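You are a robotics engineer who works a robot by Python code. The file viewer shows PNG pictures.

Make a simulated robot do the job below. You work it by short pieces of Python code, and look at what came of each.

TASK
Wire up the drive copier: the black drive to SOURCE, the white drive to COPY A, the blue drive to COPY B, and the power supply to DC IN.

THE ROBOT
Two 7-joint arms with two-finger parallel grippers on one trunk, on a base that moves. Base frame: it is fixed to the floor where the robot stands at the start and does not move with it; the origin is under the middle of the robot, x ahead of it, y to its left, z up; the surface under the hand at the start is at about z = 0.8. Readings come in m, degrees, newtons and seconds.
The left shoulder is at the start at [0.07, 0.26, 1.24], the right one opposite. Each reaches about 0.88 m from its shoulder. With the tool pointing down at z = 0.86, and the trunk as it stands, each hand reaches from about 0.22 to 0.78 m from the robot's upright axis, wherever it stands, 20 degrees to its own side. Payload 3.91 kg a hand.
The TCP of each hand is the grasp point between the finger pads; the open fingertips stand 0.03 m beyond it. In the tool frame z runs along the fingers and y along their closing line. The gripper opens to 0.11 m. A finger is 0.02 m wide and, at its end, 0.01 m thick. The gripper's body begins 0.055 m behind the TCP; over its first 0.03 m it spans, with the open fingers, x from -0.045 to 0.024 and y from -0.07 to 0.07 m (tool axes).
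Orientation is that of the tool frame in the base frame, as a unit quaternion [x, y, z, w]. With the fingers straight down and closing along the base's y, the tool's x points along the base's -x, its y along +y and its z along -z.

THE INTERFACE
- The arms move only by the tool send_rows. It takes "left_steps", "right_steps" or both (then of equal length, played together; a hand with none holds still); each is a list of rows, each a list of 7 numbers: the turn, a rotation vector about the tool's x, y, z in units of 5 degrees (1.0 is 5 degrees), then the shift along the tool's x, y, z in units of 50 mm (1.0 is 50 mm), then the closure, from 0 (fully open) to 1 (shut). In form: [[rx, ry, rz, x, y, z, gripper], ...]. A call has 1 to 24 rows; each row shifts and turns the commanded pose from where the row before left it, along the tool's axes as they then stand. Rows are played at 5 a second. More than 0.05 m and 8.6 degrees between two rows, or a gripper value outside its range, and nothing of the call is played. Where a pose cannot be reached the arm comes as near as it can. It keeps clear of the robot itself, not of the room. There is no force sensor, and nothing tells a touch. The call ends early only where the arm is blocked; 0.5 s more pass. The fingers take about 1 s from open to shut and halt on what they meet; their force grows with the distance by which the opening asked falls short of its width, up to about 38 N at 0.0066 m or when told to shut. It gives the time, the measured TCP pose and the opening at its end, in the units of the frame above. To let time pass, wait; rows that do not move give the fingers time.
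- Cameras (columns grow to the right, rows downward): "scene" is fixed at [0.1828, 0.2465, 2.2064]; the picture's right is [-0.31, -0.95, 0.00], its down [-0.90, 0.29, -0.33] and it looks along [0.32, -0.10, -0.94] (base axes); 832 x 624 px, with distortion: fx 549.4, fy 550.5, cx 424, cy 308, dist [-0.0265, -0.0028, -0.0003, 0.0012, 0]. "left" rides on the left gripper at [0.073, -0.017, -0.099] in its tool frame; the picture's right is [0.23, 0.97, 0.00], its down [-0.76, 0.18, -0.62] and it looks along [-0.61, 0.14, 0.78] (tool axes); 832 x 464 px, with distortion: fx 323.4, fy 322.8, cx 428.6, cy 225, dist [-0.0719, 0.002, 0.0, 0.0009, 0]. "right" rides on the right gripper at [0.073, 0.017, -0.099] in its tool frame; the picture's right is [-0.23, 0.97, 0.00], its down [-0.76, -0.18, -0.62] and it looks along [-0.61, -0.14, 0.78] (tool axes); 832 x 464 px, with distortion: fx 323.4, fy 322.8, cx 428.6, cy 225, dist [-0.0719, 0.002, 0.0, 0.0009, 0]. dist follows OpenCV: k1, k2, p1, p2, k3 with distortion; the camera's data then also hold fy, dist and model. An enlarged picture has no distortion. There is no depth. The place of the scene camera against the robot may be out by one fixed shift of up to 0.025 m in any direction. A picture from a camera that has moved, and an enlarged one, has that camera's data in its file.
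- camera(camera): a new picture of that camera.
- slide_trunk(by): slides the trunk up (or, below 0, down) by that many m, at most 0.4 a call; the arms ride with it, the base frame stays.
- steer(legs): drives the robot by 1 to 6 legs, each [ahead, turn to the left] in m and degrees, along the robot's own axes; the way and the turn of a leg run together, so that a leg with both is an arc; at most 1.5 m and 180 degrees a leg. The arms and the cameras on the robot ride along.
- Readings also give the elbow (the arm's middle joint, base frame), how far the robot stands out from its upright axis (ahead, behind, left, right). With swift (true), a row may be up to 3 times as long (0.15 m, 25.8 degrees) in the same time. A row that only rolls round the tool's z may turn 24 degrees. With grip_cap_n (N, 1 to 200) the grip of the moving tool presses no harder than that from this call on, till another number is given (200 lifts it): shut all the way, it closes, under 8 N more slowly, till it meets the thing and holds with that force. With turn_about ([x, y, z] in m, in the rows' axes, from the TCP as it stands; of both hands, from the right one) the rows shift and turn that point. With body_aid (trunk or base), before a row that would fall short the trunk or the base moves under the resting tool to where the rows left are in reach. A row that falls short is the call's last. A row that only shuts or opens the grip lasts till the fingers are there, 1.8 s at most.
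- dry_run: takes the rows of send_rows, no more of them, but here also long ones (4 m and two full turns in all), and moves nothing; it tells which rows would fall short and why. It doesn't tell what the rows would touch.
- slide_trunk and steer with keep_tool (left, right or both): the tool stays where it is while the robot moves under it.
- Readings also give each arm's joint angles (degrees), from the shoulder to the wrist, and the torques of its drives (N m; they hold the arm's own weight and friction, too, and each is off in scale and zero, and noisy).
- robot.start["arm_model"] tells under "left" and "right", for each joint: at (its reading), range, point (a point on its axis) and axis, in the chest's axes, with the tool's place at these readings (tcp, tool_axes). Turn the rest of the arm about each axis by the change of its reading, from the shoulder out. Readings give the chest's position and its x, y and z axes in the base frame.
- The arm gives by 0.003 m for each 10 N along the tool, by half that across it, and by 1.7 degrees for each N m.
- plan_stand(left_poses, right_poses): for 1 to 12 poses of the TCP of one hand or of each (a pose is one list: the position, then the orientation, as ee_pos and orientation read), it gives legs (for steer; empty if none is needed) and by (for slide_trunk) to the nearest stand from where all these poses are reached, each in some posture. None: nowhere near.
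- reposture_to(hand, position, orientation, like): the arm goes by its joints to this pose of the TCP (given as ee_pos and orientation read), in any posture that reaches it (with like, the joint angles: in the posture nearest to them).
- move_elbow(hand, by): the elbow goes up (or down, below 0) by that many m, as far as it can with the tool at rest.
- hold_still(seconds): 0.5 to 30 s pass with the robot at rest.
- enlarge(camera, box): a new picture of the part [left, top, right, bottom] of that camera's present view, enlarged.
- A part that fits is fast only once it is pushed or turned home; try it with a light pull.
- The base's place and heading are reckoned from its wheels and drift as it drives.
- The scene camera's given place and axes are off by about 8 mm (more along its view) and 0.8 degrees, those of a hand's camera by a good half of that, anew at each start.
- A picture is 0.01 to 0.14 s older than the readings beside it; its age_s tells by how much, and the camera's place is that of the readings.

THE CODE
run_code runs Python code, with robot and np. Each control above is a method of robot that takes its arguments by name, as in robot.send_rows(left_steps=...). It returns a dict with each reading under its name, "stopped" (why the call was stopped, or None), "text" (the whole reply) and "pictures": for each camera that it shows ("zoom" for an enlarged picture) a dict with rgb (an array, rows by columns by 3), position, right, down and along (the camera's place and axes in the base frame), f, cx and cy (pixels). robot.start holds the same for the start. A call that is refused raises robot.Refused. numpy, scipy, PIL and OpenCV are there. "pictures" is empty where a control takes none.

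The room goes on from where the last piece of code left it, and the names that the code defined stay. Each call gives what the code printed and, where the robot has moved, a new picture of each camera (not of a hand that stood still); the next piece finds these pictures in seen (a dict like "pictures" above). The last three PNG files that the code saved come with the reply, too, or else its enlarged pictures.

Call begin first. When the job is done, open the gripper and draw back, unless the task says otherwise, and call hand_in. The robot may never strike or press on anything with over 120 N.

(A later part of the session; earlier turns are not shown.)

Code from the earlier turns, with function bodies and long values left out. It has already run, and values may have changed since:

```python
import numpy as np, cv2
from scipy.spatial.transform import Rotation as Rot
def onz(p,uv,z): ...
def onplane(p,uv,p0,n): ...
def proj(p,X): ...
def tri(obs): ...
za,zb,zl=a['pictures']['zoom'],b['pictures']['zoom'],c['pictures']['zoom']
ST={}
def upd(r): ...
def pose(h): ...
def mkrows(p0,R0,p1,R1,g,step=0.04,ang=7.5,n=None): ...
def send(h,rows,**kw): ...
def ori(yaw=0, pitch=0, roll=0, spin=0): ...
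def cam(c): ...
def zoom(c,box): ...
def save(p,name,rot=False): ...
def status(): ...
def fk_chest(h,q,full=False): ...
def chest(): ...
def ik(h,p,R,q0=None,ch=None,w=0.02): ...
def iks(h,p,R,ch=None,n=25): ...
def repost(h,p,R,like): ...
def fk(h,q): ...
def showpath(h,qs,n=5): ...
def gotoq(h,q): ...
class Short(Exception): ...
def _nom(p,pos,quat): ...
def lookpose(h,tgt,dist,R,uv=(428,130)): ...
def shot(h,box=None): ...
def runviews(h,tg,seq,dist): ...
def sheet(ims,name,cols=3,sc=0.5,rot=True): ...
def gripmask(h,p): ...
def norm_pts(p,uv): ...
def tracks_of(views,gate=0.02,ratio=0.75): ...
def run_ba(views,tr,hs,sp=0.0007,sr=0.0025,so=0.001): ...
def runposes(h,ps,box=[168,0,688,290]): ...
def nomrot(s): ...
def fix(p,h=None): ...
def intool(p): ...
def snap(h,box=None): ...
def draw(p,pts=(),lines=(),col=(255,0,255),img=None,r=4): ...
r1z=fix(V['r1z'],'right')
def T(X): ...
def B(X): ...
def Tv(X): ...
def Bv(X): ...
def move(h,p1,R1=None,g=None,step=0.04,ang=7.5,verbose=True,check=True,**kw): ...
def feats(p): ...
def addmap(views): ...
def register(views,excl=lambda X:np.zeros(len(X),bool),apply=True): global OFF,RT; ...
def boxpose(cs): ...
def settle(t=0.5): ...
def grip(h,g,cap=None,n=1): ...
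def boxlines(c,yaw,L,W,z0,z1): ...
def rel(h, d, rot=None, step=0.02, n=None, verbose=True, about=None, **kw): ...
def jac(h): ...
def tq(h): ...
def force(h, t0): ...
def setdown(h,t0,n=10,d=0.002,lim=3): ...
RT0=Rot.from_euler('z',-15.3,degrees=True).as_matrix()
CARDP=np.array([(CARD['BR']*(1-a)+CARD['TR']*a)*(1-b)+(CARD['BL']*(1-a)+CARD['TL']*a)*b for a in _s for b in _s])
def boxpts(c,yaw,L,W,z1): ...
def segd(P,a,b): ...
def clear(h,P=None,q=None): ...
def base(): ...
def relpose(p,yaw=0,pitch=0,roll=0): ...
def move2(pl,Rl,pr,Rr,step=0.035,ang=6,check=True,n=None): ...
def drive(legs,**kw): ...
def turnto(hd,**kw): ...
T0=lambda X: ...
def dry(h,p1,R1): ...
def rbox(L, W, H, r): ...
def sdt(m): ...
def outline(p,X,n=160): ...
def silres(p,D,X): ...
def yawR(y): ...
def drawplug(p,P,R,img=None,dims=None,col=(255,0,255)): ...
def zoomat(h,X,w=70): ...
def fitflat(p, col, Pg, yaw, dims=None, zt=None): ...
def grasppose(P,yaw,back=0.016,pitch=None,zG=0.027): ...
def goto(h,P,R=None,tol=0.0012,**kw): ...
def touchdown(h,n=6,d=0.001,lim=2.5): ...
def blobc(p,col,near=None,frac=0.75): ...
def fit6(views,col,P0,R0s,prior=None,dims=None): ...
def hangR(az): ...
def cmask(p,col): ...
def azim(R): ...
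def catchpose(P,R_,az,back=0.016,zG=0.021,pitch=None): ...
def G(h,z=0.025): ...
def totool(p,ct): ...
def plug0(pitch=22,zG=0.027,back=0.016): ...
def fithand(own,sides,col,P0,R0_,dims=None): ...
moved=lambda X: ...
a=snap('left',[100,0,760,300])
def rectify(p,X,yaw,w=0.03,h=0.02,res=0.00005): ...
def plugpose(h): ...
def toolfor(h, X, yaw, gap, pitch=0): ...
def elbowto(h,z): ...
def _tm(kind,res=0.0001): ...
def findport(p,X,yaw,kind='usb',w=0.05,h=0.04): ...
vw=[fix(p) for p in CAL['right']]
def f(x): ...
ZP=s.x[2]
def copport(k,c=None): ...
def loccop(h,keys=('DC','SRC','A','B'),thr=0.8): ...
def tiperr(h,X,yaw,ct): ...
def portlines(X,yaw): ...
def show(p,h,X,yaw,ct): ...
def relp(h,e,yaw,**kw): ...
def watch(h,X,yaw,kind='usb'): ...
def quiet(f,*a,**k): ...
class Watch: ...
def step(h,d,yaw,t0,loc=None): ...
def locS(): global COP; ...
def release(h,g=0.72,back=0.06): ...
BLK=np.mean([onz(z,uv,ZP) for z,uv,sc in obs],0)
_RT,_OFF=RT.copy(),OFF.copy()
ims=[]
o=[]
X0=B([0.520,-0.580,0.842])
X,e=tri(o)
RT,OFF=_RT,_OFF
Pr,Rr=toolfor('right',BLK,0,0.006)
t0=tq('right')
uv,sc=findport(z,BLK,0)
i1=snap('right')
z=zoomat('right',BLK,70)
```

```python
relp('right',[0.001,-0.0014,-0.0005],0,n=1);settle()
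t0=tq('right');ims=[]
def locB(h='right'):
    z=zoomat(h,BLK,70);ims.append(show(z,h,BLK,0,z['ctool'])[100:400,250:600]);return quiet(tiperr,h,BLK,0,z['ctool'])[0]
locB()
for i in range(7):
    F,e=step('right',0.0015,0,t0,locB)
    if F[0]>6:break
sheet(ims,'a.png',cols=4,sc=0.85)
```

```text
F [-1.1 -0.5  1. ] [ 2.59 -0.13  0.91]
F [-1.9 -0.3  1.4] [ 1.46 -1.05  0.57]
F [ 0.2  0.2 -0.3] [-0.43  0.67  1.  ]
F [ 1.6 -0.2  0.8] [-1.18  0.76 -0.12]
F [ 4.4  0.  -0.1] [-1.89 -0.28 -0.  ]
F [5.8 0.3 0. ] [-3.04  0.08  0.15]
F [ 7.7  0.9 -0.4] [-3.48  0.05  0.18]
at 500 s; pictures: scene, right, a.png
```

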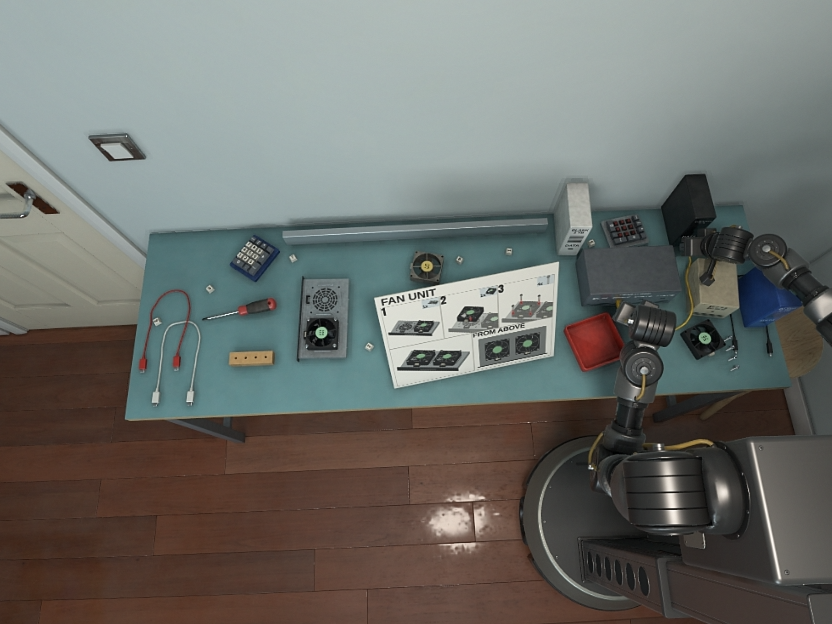

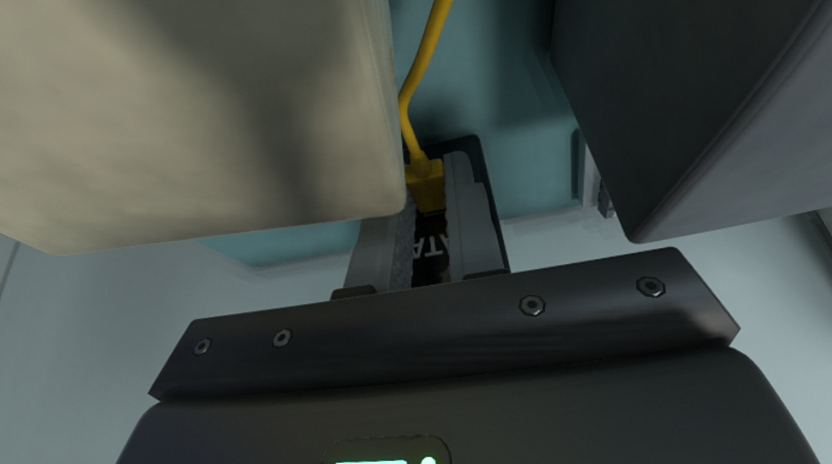

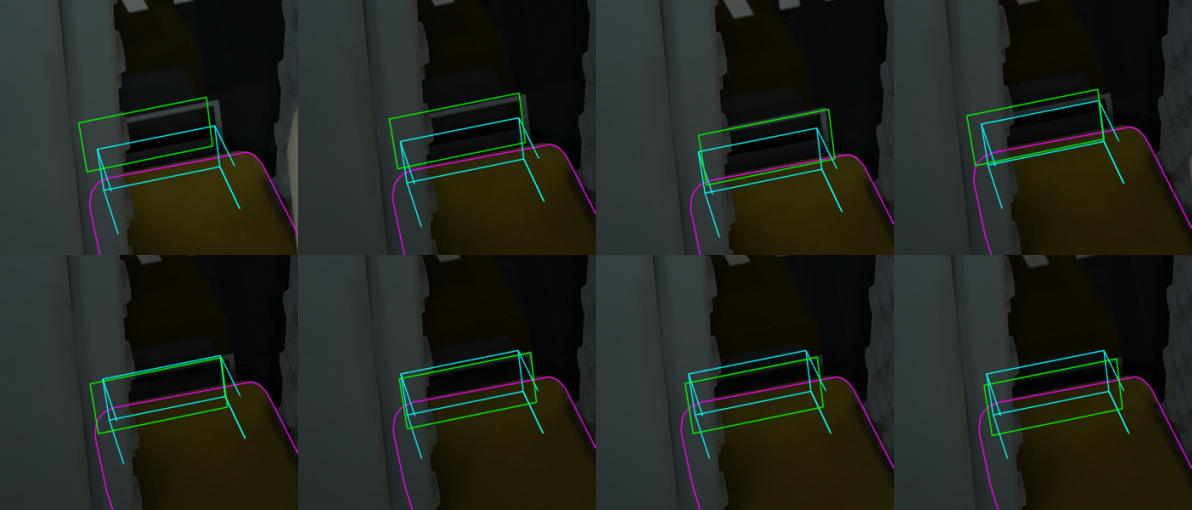

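```python
ims=[]
for i in range(9):
    F,e=step('right',0.0015,0,t0,locB)
    if F[0]>18 or (F[0]>14.5 and e[0]<-0.008):break
sheet(ims[-4:],'a.png',cols=4,sc=0.85)
z=zoomat('right',BLK,60);save(np.clip(z['rgb'].astype(int)*2,0,255),'b.png',True)
```

```text
F [ 9.9  0.7 -1.5] [-3.49  0.43 -0.7 ]
F [12.7  0.9 -2. ] [-5.11 -0.95  0.52]
F [ 8.1  0.  -1. ] [-8.34 -0.08 -0.39]
F [11.   0.8 -1.3] [-9.19 -0.83  0.29]
F [10.1 -0.4  1.3] [-9.24 -0.78  0.22]
F [15.8  0.  -0.1] [-8.66  0.23  0.61]
at 506 s; pictures: scene, right, a.png, b.png
```

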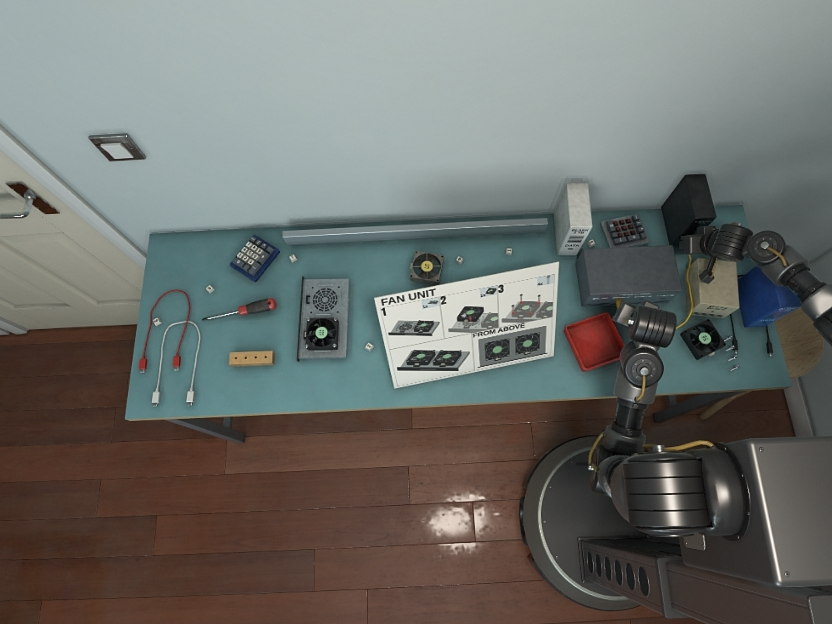

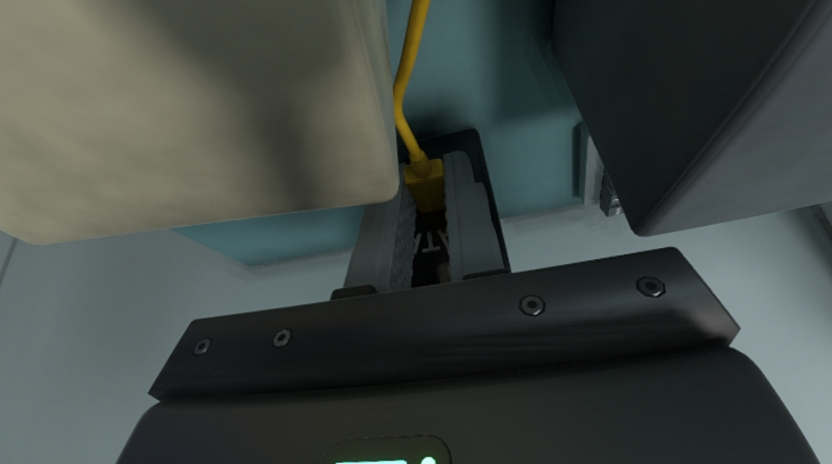

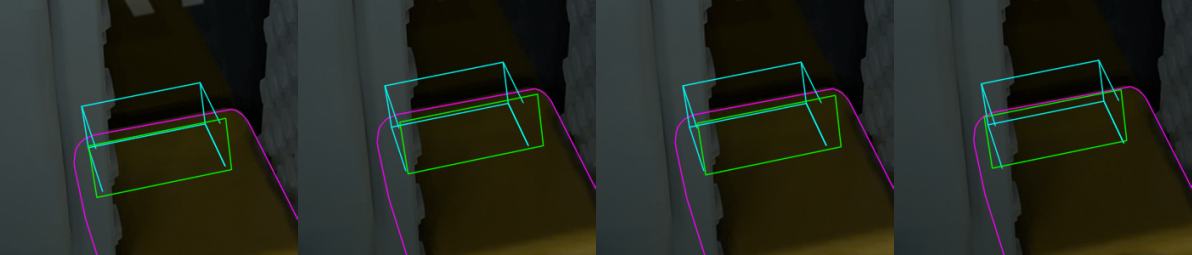

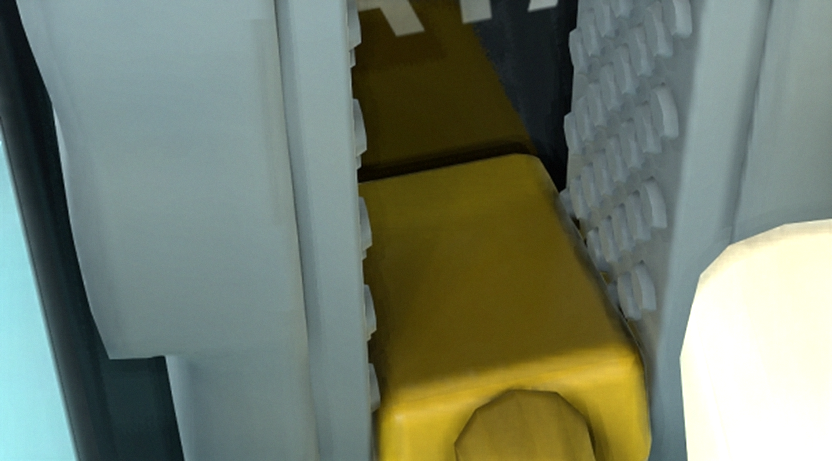

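```python
def tugtest(h,yaw,t0,loc=None,pull=3):
    F=force(h,t0);ax=Rot.from_euler('z',yaw,degrees=True).apply([1,0,0])
    F,e=step(h,-max(F@ax-2,0)/2800,yaw,t0,loc)
    for i in range(6):
        F,e=step(h,-0.001,yaw,t0,loc)
        if F@ax<-pull:break
    for i in range(4):
        F,e=step(h,0.0012,yaw,t0,loc)
        if F@ax>0.5:break
step('right',0.001,0,t0,locB)
W=Watch('right',BLK+[0,0,0.018])
tugtest('right',0,t0,lambda:np.r_[W(),0]/1000)
release('right',0.76,0.075)
move('right',B([0.70,-0.41,0.99]),ori(0,25));settle()
save(zoomat('right',BLK,110),'a.png',True)
```

```text
F [19.   0.7 -0.8] [-8.64  0.17  0.64]
F [ 4.  -0.1  0.1] [0.07 0.07 0.  ]
F [ 5.2  0.8 -1.5] [0.07 0.07 0.  ]
F [ 4.2  1.1 -2.3] [0.07 0.07 0.  ]
F [-1.4  0.7 -1.9] [0.07 0.07 0.  ]
F [-3.5  0.5 -1.3] [0.07 0.07 0.  ]
F [-4.3  0.2  0.2] [0.07 0.07 0.  ]
F [ 0.2  0.5 -0.4] [0.07 0.07 0.  ]
F [ 3.6  0.4 -0.5] [0.07 0.07 0.  ]
right width 0.0268 None
right at T [ 0.7063 -0.4255  0.9319] err mm [0.2 1.6 0.3] deg [0. 0. 0.] w 0.0268 q [ 43   8 -37  64 -48 -65  79]
right at T [ 0.7004 -0.4118  0.9909] err mm [ 0.4 -1.8  0.9] deg [-0.1 -0.2 -0.2] w 0.0268 q [ 44   3 -25  69 -65 -78  86]
at 520 s; pictures: scene, right, a.png
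```

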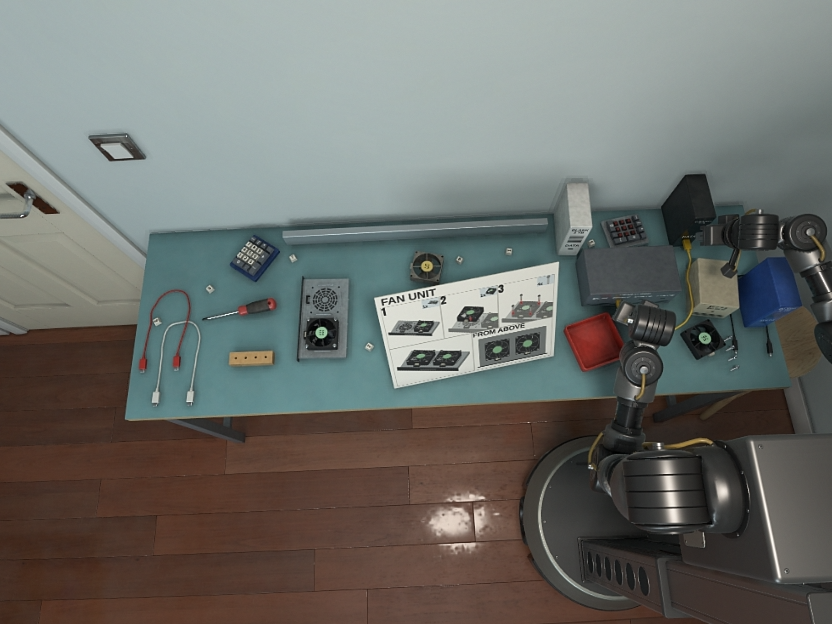

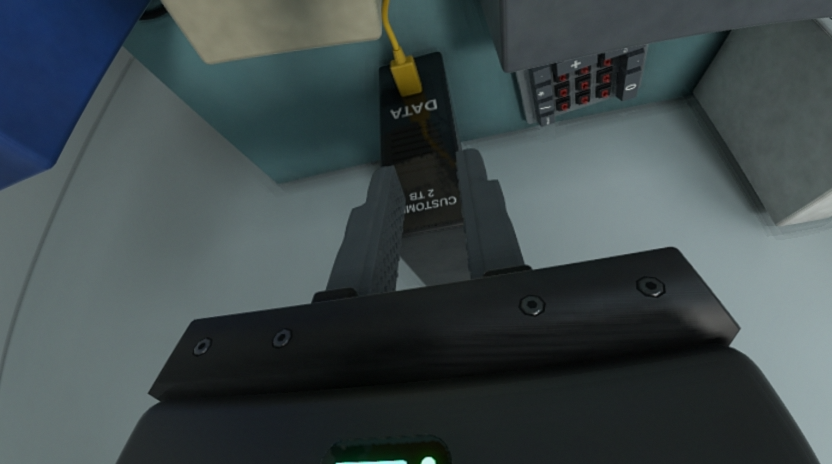

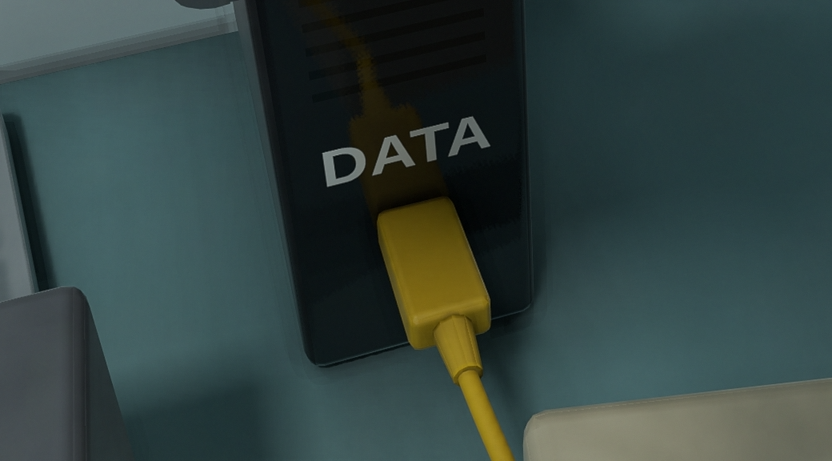

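```python
def shiftdrive(h,c,yaw,d,dyaw,pitch=20,lift=0.008):
    Rg=ori(yaw,pitch);Pg=B(np.r_[c[:2],0.943])-yawR(yaw)[:,0]*0.006
    grip(h,0.15);move(h,Pg-Rg[:,2]*0.075,Rg);goto(h,Pg,Rg,step=0.02,tol=0.0015);t0=tq(h)
    grip(h,0.4);grip(h,1.0);settle();print(force(h,t0).round(1))
    rel(h,[0,0,lift],n=3);rel(h,d,rot=[0,0,dyaw],about=B(np.r_[c[:2],0.9]),n=6);settle();print(force(h,t0).round(1))
    return t0
def letgo(h,g=0.15):
    grip(h,0.38);grip(h,g);p,R_=pose(h);move(h,p-R_[:,2]*0.085,R_,step=0.03)
cB=T(BLK)+[0.0635,0,0]
t0=shiftdrive('right',cB,0,[-0.013,-0.006,0],-10)
rel('right',[0,0,-0.004],n=2);setdown('right',t0);letgo('right');settle()
move('right',B([0.70,-0.41,1.02]),ori(0,25));settle()
a=snap('right',[200,0,700,280]);save(draw(a,lines=boxlines(cB+[-0.013,-0.006,0],-10,0.127,0.056,0.801,0.963)),'a.png',True)
```

```text
right width 0.0933 None
right at T [ 0.7937 -0.4231  1.0143] err mm [-1.7  2.4  0.8] deg [ 0.   0.3 -0. ] w 0.0933 q [ 64  -2 -30  29 -46 -62  64]
Traceback (most recent call last):
  File "code105", line 11, in <module>
    t0=shiftdrive('right',cB,0,[-0.013,-0.006,0],-10)
  File "code105", line 4, in shiftdrive
    grip(h,0.15);move(h,Pg-Rg[:,2]*0.075,Rg);goto(h,Pg,Rg,step=0.02,tol=0.0015);t0=tq(h)
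                                             ~~~~^^^^^^^^^^^^^^^^^^^^^^^^^^^^^^
Short: right hand would fall short: row 2 (row 2: the arm is stretched; short by 0.028 m and 0.0 degrees; the last pose is in reach with the trunk moved by -0.1 m; with body_aid the robot looks for a place from which the rows are in reach)
at 522 s; pictures: scene, right
```

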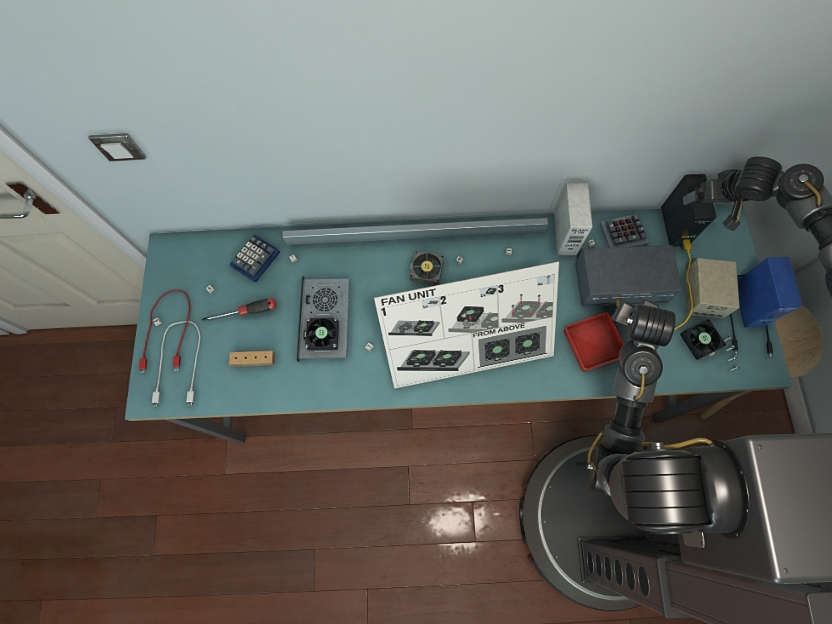

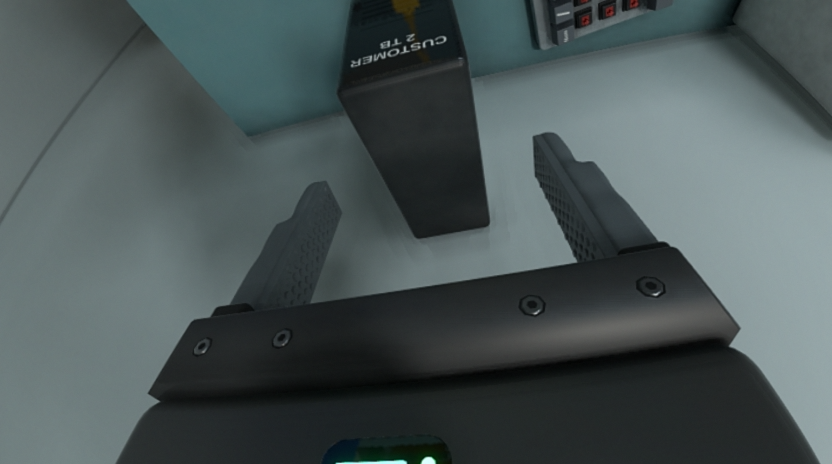

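```python
move('left',B([0.52,-0.19,1.07]),ori(-5,50))
r=upd(robot.slide_trunk(by=-0.10,keep_tool='right'));print(r['stopped']);status();print(clear('left'))
t0=shiftdrive('right',cB,0,[-0.013,-0.006,0],-10)
rel('right',[0,0,-0.004],n=2);setdown('right',t0);letgo('right');settle()
move('right',B([0.70,-0.41,1.02]),ori(0,25));settle()
a=snap('right',[200,0,700,280]);save(draw(a,lines=boxlines(cB+[-0.013,-0.006,0],-10,0.127,0.056,0.801,0.963)),'a.png',True)
```

```text
left at T [ 0.5198 -0.1915  1.0706] err mm [-0.2 -1.5  0.6] deg [ 0.1  0.2 -0.1] w 0.031 q [ 27  23 -52 130 -28 -97  81]
None
left [ 0.521  -0.1918  0.9708] 0.031 [27.5, 23.4, -53.0, 129.8, -27.7, -96.7, 81.2] elbow [0.3069 0.0929 0.9796]
right [ 0.794  -0.4248  1.0145] 0.0933 [70.2, -2.0, -19.9, 33.8, -63.3, -73.9, 75.7] elbow [ 0.4759 -0.5325  1.1848]
[-0.0261, -0.2834, -15.5] [-0.0274, -0.285, 1.2857] [-0.794, 0.146] [0.775, 0.284, 0.464, 0.323]
{'upper': 145, 'fore': 160, 'wrist': 177, 'body': 121, 'cam': 198}
right width 0.0933 None
right at T [ 0.7951 -0.4259  1.012 ] err mm [-0.3 -0.4 -1.5] deg [ 0.1  0.1 -0. ] w 0.0933 q [ 70  -2 -20  33 -63 -73  75]
right at T [ 0.8219 -0.426   0.9425] err mm [ 0.8 -0.5 -0.5] w 0.0933 q [ 72  -6 -26  14 -34 -59  49]
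right width 0.0665 None
right width 0.0556 None
[-4.5 -0.4  3.7]
right at T [ 0.8203 -0.4256  0.9463] moved mm [-1.  -0.4  3.8] w 0.0556
right at T [ 0.8087 -0.4306  0.9517] moved mm [-11.6  -5.1   5.4] w 0.0556
[-1.3  0.3 12.8]
right at T [ 0.8077 -0.4315  0.9469] moved mm [-1.   0.2 -3.5] w 0.0556
[ 0.8078 -0.4313  0.945 ] [-0.8  1.1 11.7]
[ 0.8081 -0.4303  0.9431] [ 0.   0.8 10.6]
[ 0.808  -0.4306  0.943 ] [-2.   1.5  5.7]
[ 0.8079 -0.4307  0.943 ] [-2.8  2.3 -0.6]
right width 0.0684 None
right width 0.0938 None
right at T [ 0.7803 -0.4253  1.0178] err mm [-0.  -0.7 -0.2] deg [-0.4 -0.1 -0.1] w 0.0938 q [ 62  -5  -9  48 -56 -91  74]
right at T [ 0.6992 -0.4099  1.0217] err mm [-0.8  0.1  1.7] deg [ 0.3  0.3 -0.3] w 0.0938 q [  41   -8  -14   88  -10 -106   24]
at 546 s; pictures: scene, right, left, a.png
```

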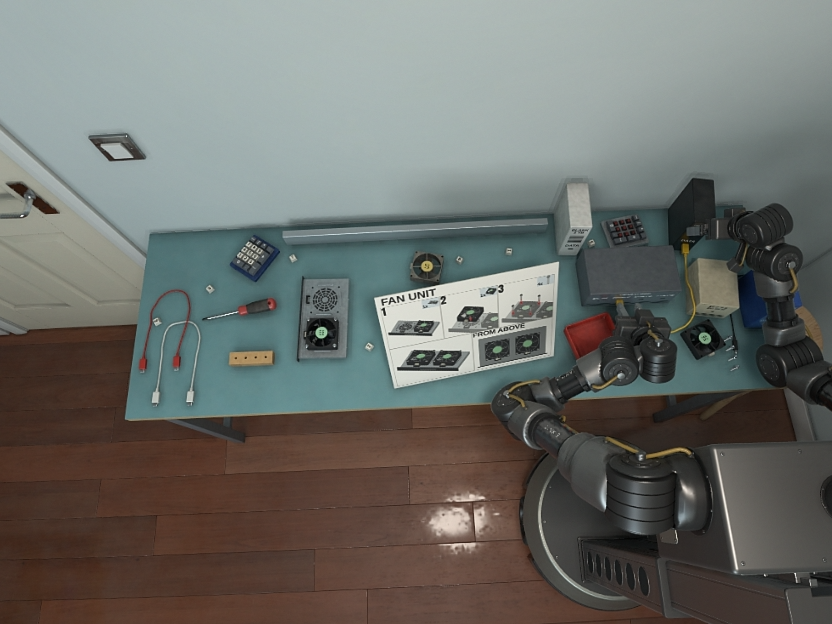

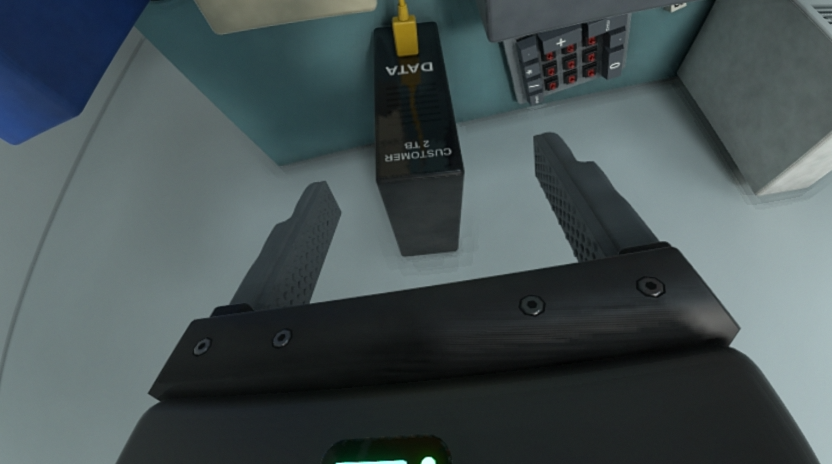

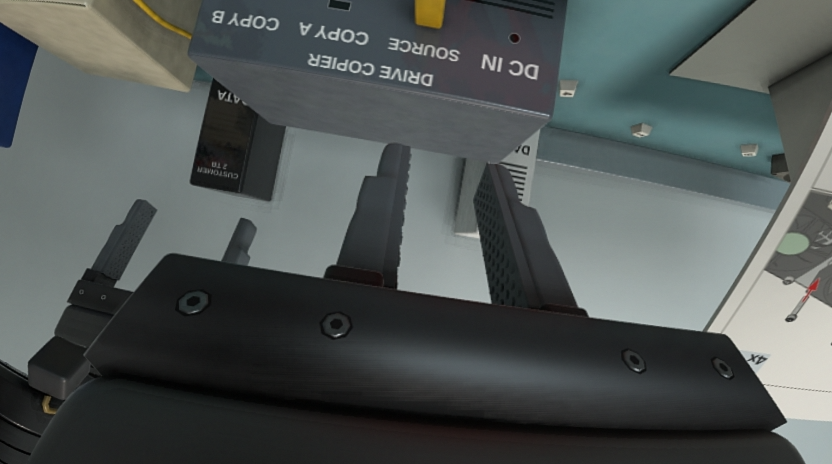

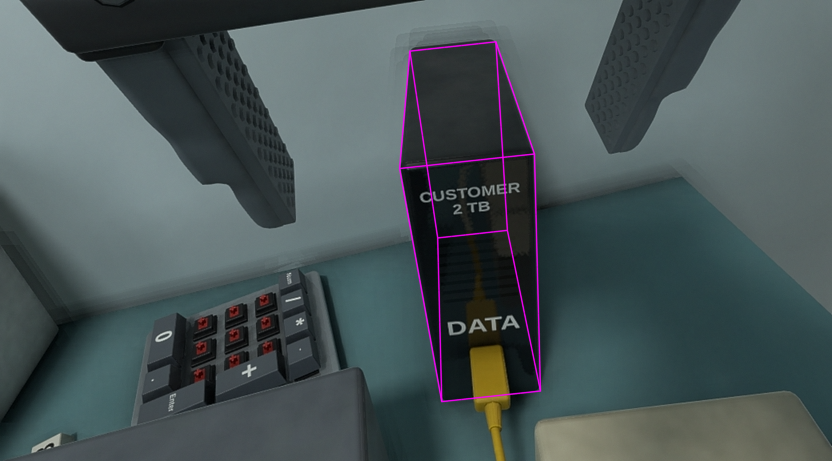

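```python
move('right',B([0.60,-0.40,1.06]),ori(0,45))
r=upd(robot.slide_trunk(by=0.05))
move('left',*relpose([0.38,0.16,1.04],10,45));print(clear('left'))
move('left',*relpose([0.28,0.42,1.02],40,45));status();print(clear('left'))
turnto(28);drive([[0.07,0]]);status();print(clear('left'),clear('right'))
```

```text
right at T [ 0.5987 -0.4002  1.0591] err mm [-1.3 -0.2 -0.9] deg [-0.3  0.5  0. ] w 0.0938 q [  30    3  -30  121  -12 -107   41]
Traceback (most recent call last):
  File "code107", line 4, in <module>
    move('left',*relpose([0.38,0.16,1.04],10,45));print(clear('left'))
    ~~~~^^^^^^^^^^^^^^^^^^^^^^^^^^^^^^^^^^^^^^^^^
Short: left hand would fall short: row 3 (row 3: joint 4, 6 at its end (1 is at the shoulder); short by 0.021 m and 3.0 degrees; the last pose is in reach with the trunk moved by 0.05 m; with body_aid the robot looks for a place from which the rows are in reach)
at 548 s; pictures: scene, right, left
```

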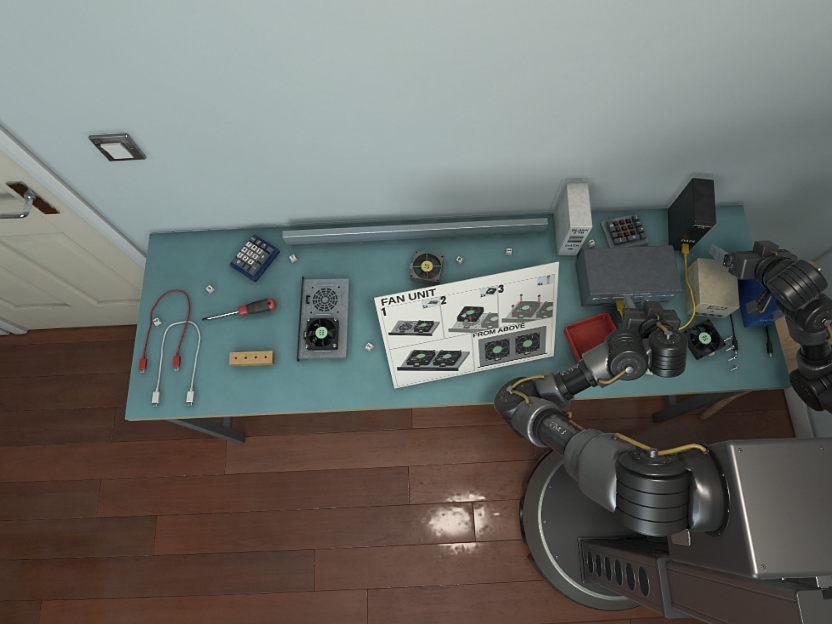

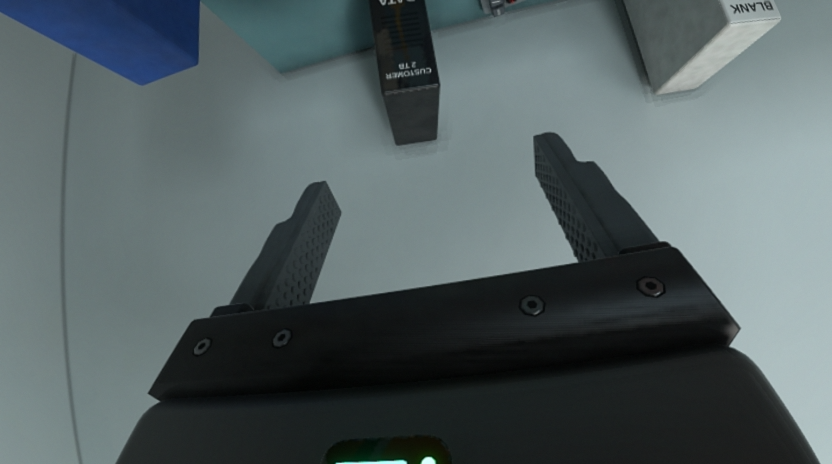

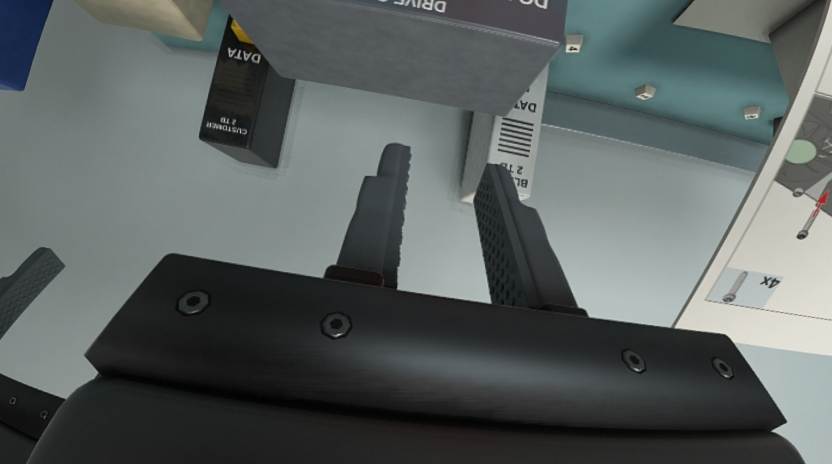

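```python
move('left',*relpose([0.37,0.17,0.94],10,35));print(clear('left'))
move('left',*relpose([0.26,0.44,0.92],40,35));status();print(clear('left'))
turnto(28);drive([[0.07,0]]);status();print(clear('left'),clear('right'))
```

```text
left at T [ 0.4193 -0.122   0.9406] err mm [0.4 0.6 0.6] deg [-0.1 -0.1 -0.3] w 0.031 q [  11   30  -52  136  -21 -104   87]
{'upper': 234, 'fore': 230, 'wrist': 209, 'body': 147, 'cam': 238}
left at T [0.3106 0.1474 0.9193] err mm [-2.8 -1.7 -0.7] deg [-0.3 -0.3  0.2] w 0.031 q [-10  72 -40 141 -45 -84 154]
left [0.3106 0.1474 0.9193] 0.031 [-10.3, 72.5, -39.6, 140.6, -45.2, -83.7, 153.9] elbow [0.1299 0.3246 1.2008]
right [ 0.5992 -0.4001  1.1088] 0.0938 [30.6, 3.6, -30.8, 120.7, -11.7, -106.9, 40.9] elbow [ 0.3262 -0.5628  1.0261]
[-0.0261, -0.2834, -15.5] [-0.0259, -0.2844, 1.3348] [-0.844, 0.096] [0.587, 0.284, 0.691, 0.341]
{'upper': 376, 'fore': 278, 'wrist': 231, 'body': 160, 'cam': 241}
base [ 0.047 -0.288 28.96 ] None
base [ 0.107 -0.256 28.86 ] None
left [0.1168 0.2541 0.9188] 0.031 [-10.3, 72.3, -39.5, 140.4, -45.8, -83.7, 154.3] elbow [-0.1303  0.3183  1.1995]
right [ 0.6412 -0.0746  1.1109] 0.0938 [30.6, 3.5, -30.8, 120.8, -11.7, -107.0, 40.7] elbow [ 0.4835 -0.3501  1.0266]
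[0.0408, -0.269, 14.3] [0.0379, -0.2685, 1.3346] [-0.845, 0.095] [0.585, 0.284, 0.691, 0.341]
{'upper': 563, 'fore': 422, 'wrist': 358, 'body': 290, 'cam': 348} {'upper': 284, 'fore': 193, 'wrist': 142, 'body': 90, 'cam': 134}
at 556 s; pictures: scene, right, left
```

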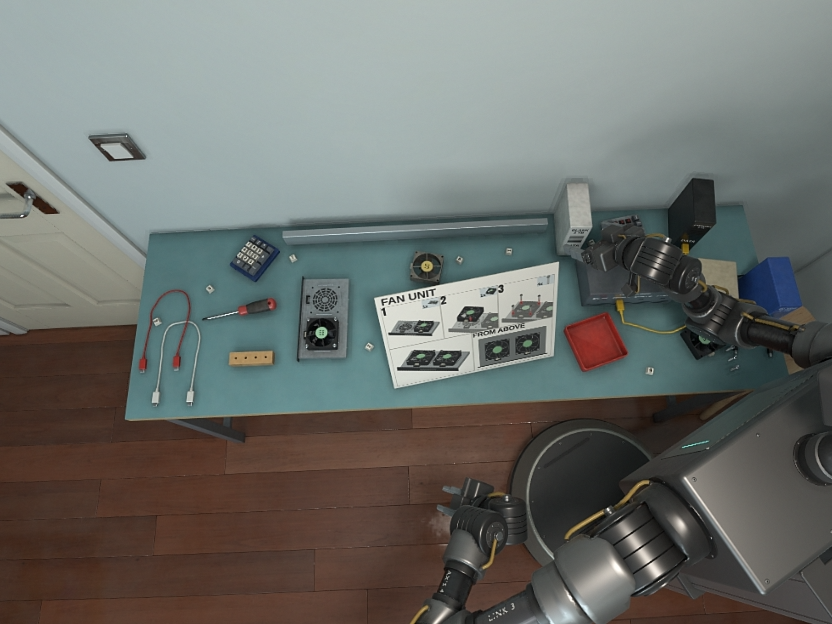

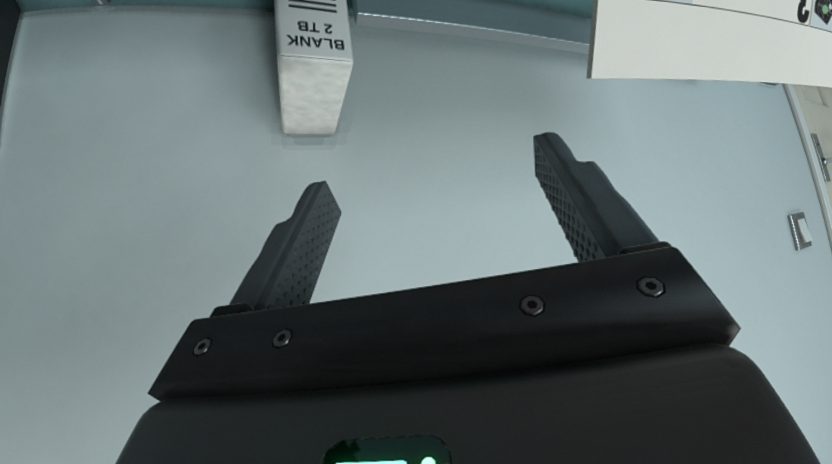

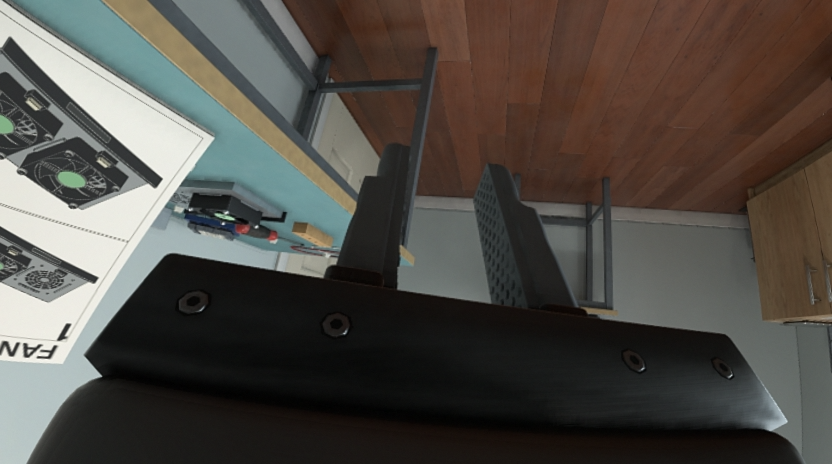

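```python
lib19=r'''
_clear=clear
def clear(h,P=None,q=None):
    d=_clear(h,P,q);P=CARDP if P is None else P
    tc,R_,pts=fk(h,ST[h+'_joint angles'] if q is None else q);L=(P-T(tc))@(RT.T@R_);w=ST[h+'_width']/2+0.016
    d['fing']=int(1000*np.linalg.norm(np.maximum(np.maximum(np.array([-0.01,-w,-0.055])-L,L-np.array([0.01,w,0.03])),0),axis=1).min());return d
'''
open('lib19.py','w').write(lib19); exec(lib19)
print(clear('right'))
move('right',B([0.66,-0.16,1.09]),ori(10,35),step=0.02)
elbowto('right',1.12)
move('right',B([0.66,-0.15,1.05]),ori(5,20),step=0.02);settle();print(clear('right'))
w1=snap('right',[200,0,700,280])
move('right',B([0.76,-0.11,1.03]),ori(0,20),step=0.02);settle();print(clear('right'))
w2=snap('right',[200,0,700,280]);register([w1],moved,apply=False)
WH0=(np.array([0.8185,-0.111,0.963]),-2)
sheet([draw(w,lines=boxlines(WH0[0],WH0[1],0.127,0.056,0.801,0.963)) for w in(w1,w2)],'a.png',cols=1,sc=1,rot=False)
```

```text
{'upper': 284, 'fore': 193, 'wrist': 142, 'body': 90, 'cam': 134, 'fing': 17}
Traceback (most recent call last):
  File "code109", line 11, in <module>
    move('right',B([0.66,-0.16,1.09]),ori(10,35),step=0.02)
    ~~~~^^^^^^^^^^^^^^^^^^^^^^^^^^^^^^^^^^^^^^^^^^^^^^^^^^^
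Short: right hand would fall short: row 2, 3 (row 2: joint 6 at its end (1 is at the shoulder); short by 0.005 m and 1.0 degrees; another posture of the arm reaches the last pose; with body_aid the robot looks for a place from which the rows are in reach)
at 556 s; pictures: scene
```

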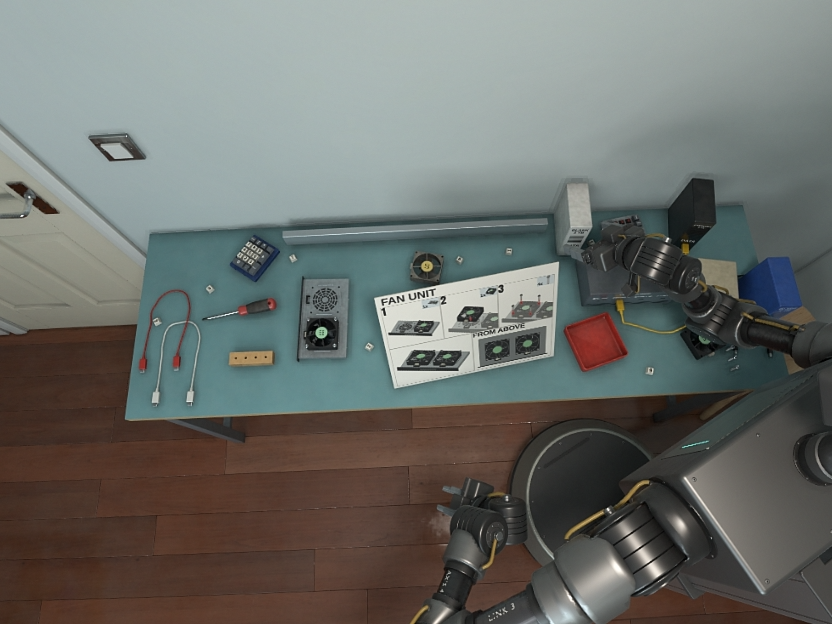

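```python
import glob,os
print(os.getcwd())
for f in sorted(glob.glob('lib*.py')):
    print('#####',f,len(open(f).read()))
status()
```

```text
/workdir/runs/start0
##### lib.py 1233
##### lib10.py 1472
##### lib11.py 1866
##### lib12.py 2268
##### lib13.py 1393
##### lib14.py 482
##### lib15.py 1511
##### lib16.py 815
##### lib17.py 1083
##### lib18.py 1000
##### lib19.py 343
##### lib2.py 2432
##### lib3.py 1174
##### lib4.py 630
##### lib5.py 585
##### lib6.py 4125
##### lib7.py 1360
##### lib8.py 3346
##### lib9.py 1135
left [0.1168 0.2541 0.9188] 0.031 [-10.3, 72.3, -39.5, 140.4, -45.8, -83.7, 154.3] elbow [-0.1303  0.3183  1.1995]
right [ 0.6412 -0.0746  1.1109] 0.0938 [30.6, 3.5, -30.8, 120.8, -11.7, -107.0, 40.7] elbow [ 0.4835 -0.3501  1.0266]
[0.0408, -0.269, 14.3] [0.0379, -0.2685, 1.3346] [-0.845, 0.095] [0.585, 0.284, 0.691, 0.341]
at 556 s; pictures: none, as the robot has not moved
```

```python
for P,R_ in (([0.66,-0.16,1.07],ori(20,48)),([0.68,-0.17,1.06],ori(15,45)),([0.66,-0.15,1.10],ori(29,45))):
    print(dry('right',B(P),R_)[:200])
```

```text
every row is in reach
every row is in reach
every row is in reach
at 556 s; pictures: scene
```

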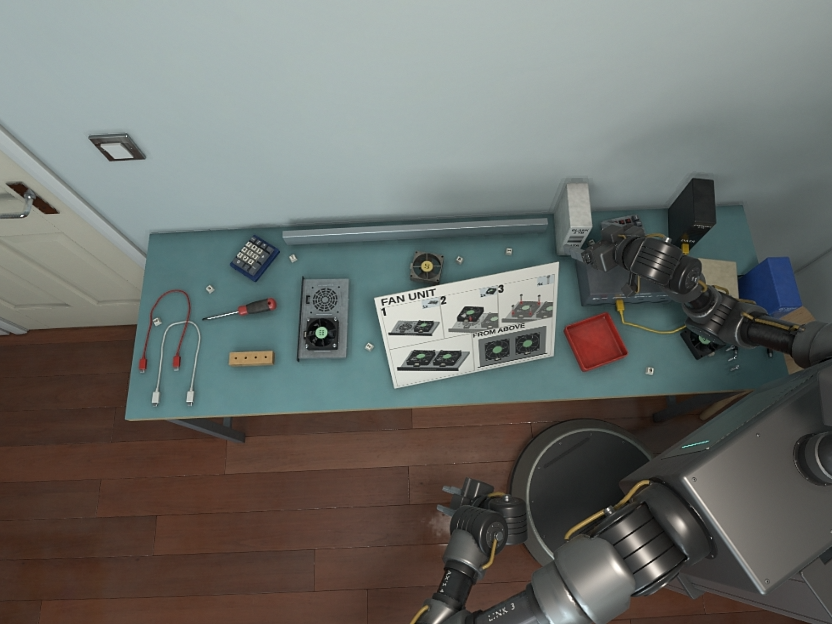

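```python
rel('right',[0.0,-0.05,0.0])
move('right',B([0.66,-0.16,1.07]),ori(20,48))
print(clear('right'))
status()
p=snap('right');save(p,'a.png',True)
```

```text
right at T [ 0.6416 -0.124   1.1089] moved mm [  0.3 -49.4  -2. ] w 0.0938
right at T [ 0.661  -0.1597  1.0708] err mm [1.  0.3 0.8] deg [-0.3  0.   0.1] w 0.0938 q [  24   18  -31  128  -16 -103   57]
{'upper': 378, 'fore': 242, 'wrist': 166, 'body': 101, 'cam': 164, 'fing': 93}
left [0.1176 0.2576 0.9171] 0.031 [-10.3, 72.3, -39.5, 140.4, -45.7, -83.7, 154.1] elbow [-0.1303  0.3183  1.1995]
right [ 0.661  -0.1597  1.0708] 0.0938 [24.0, 17.5, -31.0, 127.8, -16.5, -103.1, 56.9] elbow [ 0.4893 -0.4508  1.0111]
[0.0407, -0.269, 14.3] [0.0405, -0.2673, 1.335] [-0.845, 0.095] [0.569, 0.284, 0.691, 0.432]
at 558 s; pictures: scene, right, a.png
```

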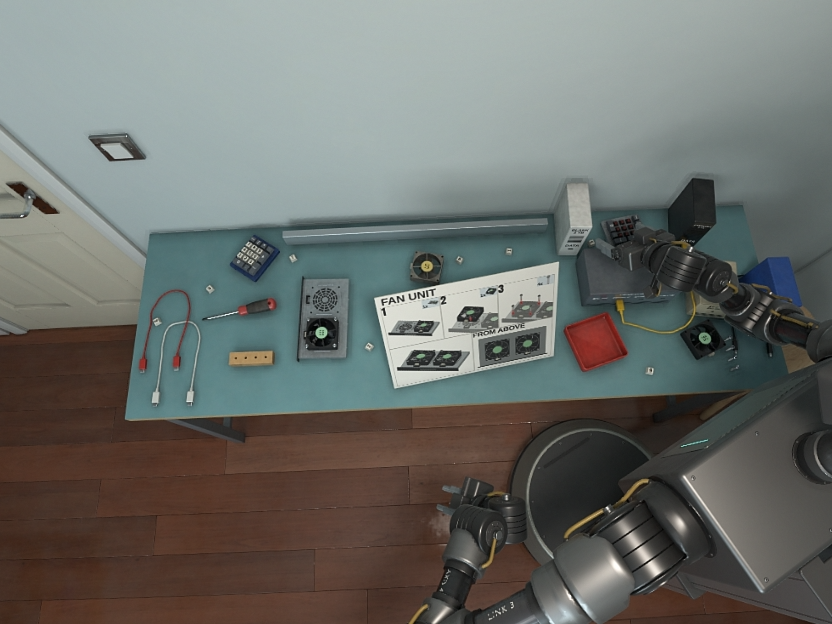

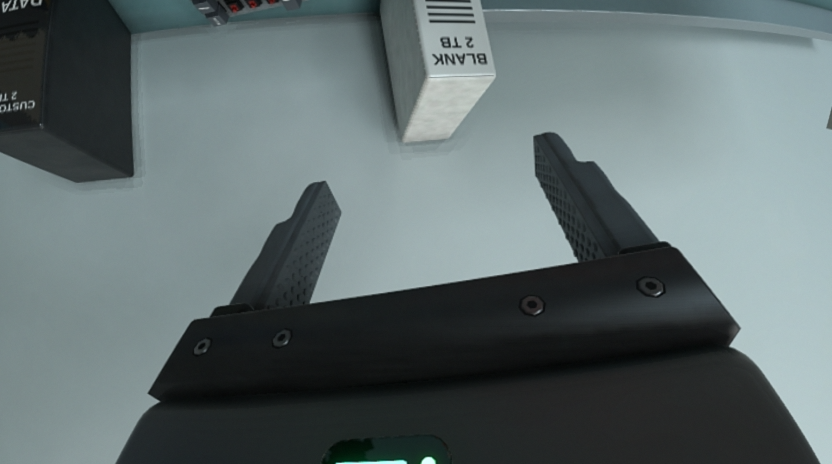

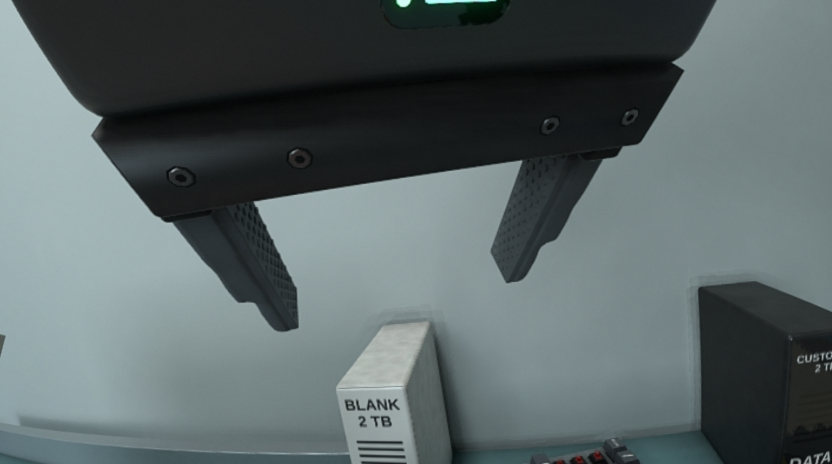

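```python
elbowto('right',1.17)
print(clear('right'))
for P,R_ in (([0.70,-0.14,1.04],ori(5,20)),([0.68,-0.12,1.02],ori(0,20)),([0.815,-0.111,0.943],ori(0,20))):
    print(dry('right',B(P),R_)[:300])
```

```text
right elbow [ 0.6336 -0.4756  1.1719] [  61   34  -94  127   51 -104   48] None
{'upper': 416, 'fore': 236, 'wrist': 166, 'body': 101, 'cam': 163, 'fing': 92}
right hand would fall short: row 4, 5 (row 4: joint 6 at its end (1 is at the shoulder); short by 0.004 m and 3.0 degrees; another posture of the arm reaches the last pose; with body_aid the robot looks for a place from which the rows are in reach)
right hand would fall short: row 4, 5 (row 4: joint 6 at its end (1 is at the shoulder); short by 0.005 m and 3.0 degrees; another posture of the arm reaches the last pose; with body_aid the robot looks for a place from which the rows are in reach)
every row is in reach
at 560 s; pictures: scene
```

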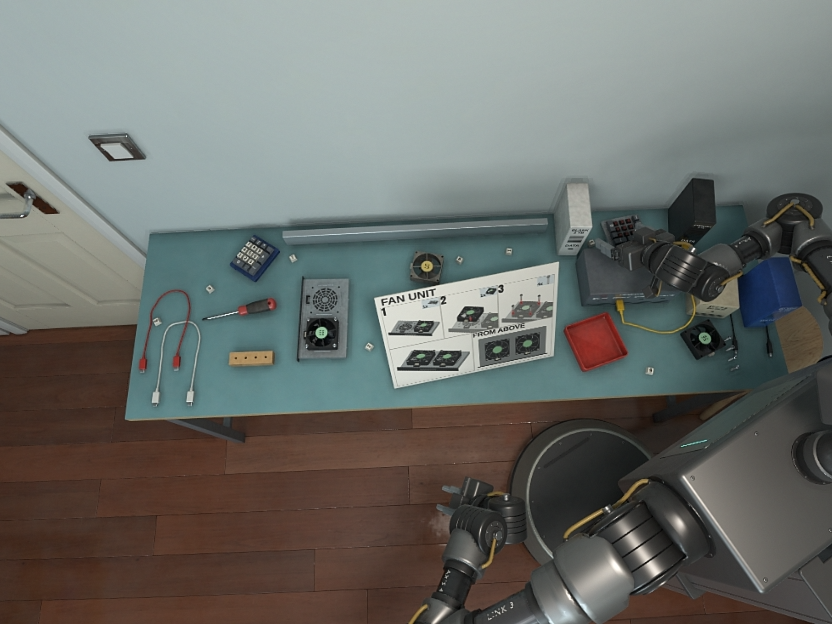

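```python
elbowto('right',1.27)
for P,R_ in (([0.70,-0.14,1.04],ori(5,22)),([0.70,-0.12,1.02],ori(0,22)),([0.815,-0.111,0.943],ori(0,20))):
    print(dry('right',B(P),R_)[:300])
```

```text
right elbow [ 0.6641 -0.414   1.2635] [  81   27 -127  126   83 -106   45] None
right hand would fall short: row 4 (row 4: joint 6 at its end (1 is at the shoulder); short by 0.011 m and 7.0 degrees; another posture of the arm reaches the last pose; with body_aid the robot looks for a place from which the rows are in reach)
every row is in reach
every row is in reach
at 561 s; pictures: scene
```

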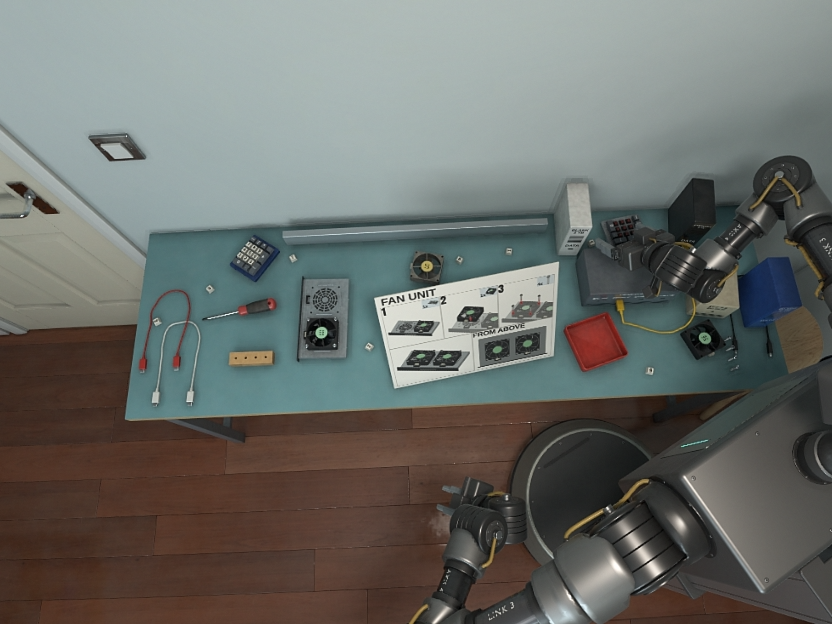

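```python
move('right',B([0.70,-0.12,1.02]),ori(0,22));settle()
print(clear('right'),T(ST['right_elbow']))
p=snap('right');register([p],moved)
im=draw(p,lines=boxlines([0.8185,-0.111],-2,0.127,0.056,0.802,0.963));save(im,'a.png',True)
```

```text
right at T [ 0.6993 -0.1184  1.0204] err mm [-0.7  1.6  0.4] deg [-0.   0.   0.2] w 0.0938 q [  33    4  -28  101    2 -115   51]
{'upper': 282, 'fore': 137, 'wrist': 91, 'body': 45, 'cam': 67, 'fing': 68} [ 0.502  -0.3505  1.0353]
register: matches 37 inliers 2 shift mm [141.7 162.2] deg 9.13 span [0. 0. 0.]
at 563 s; pictures: scene, right, a.png
```

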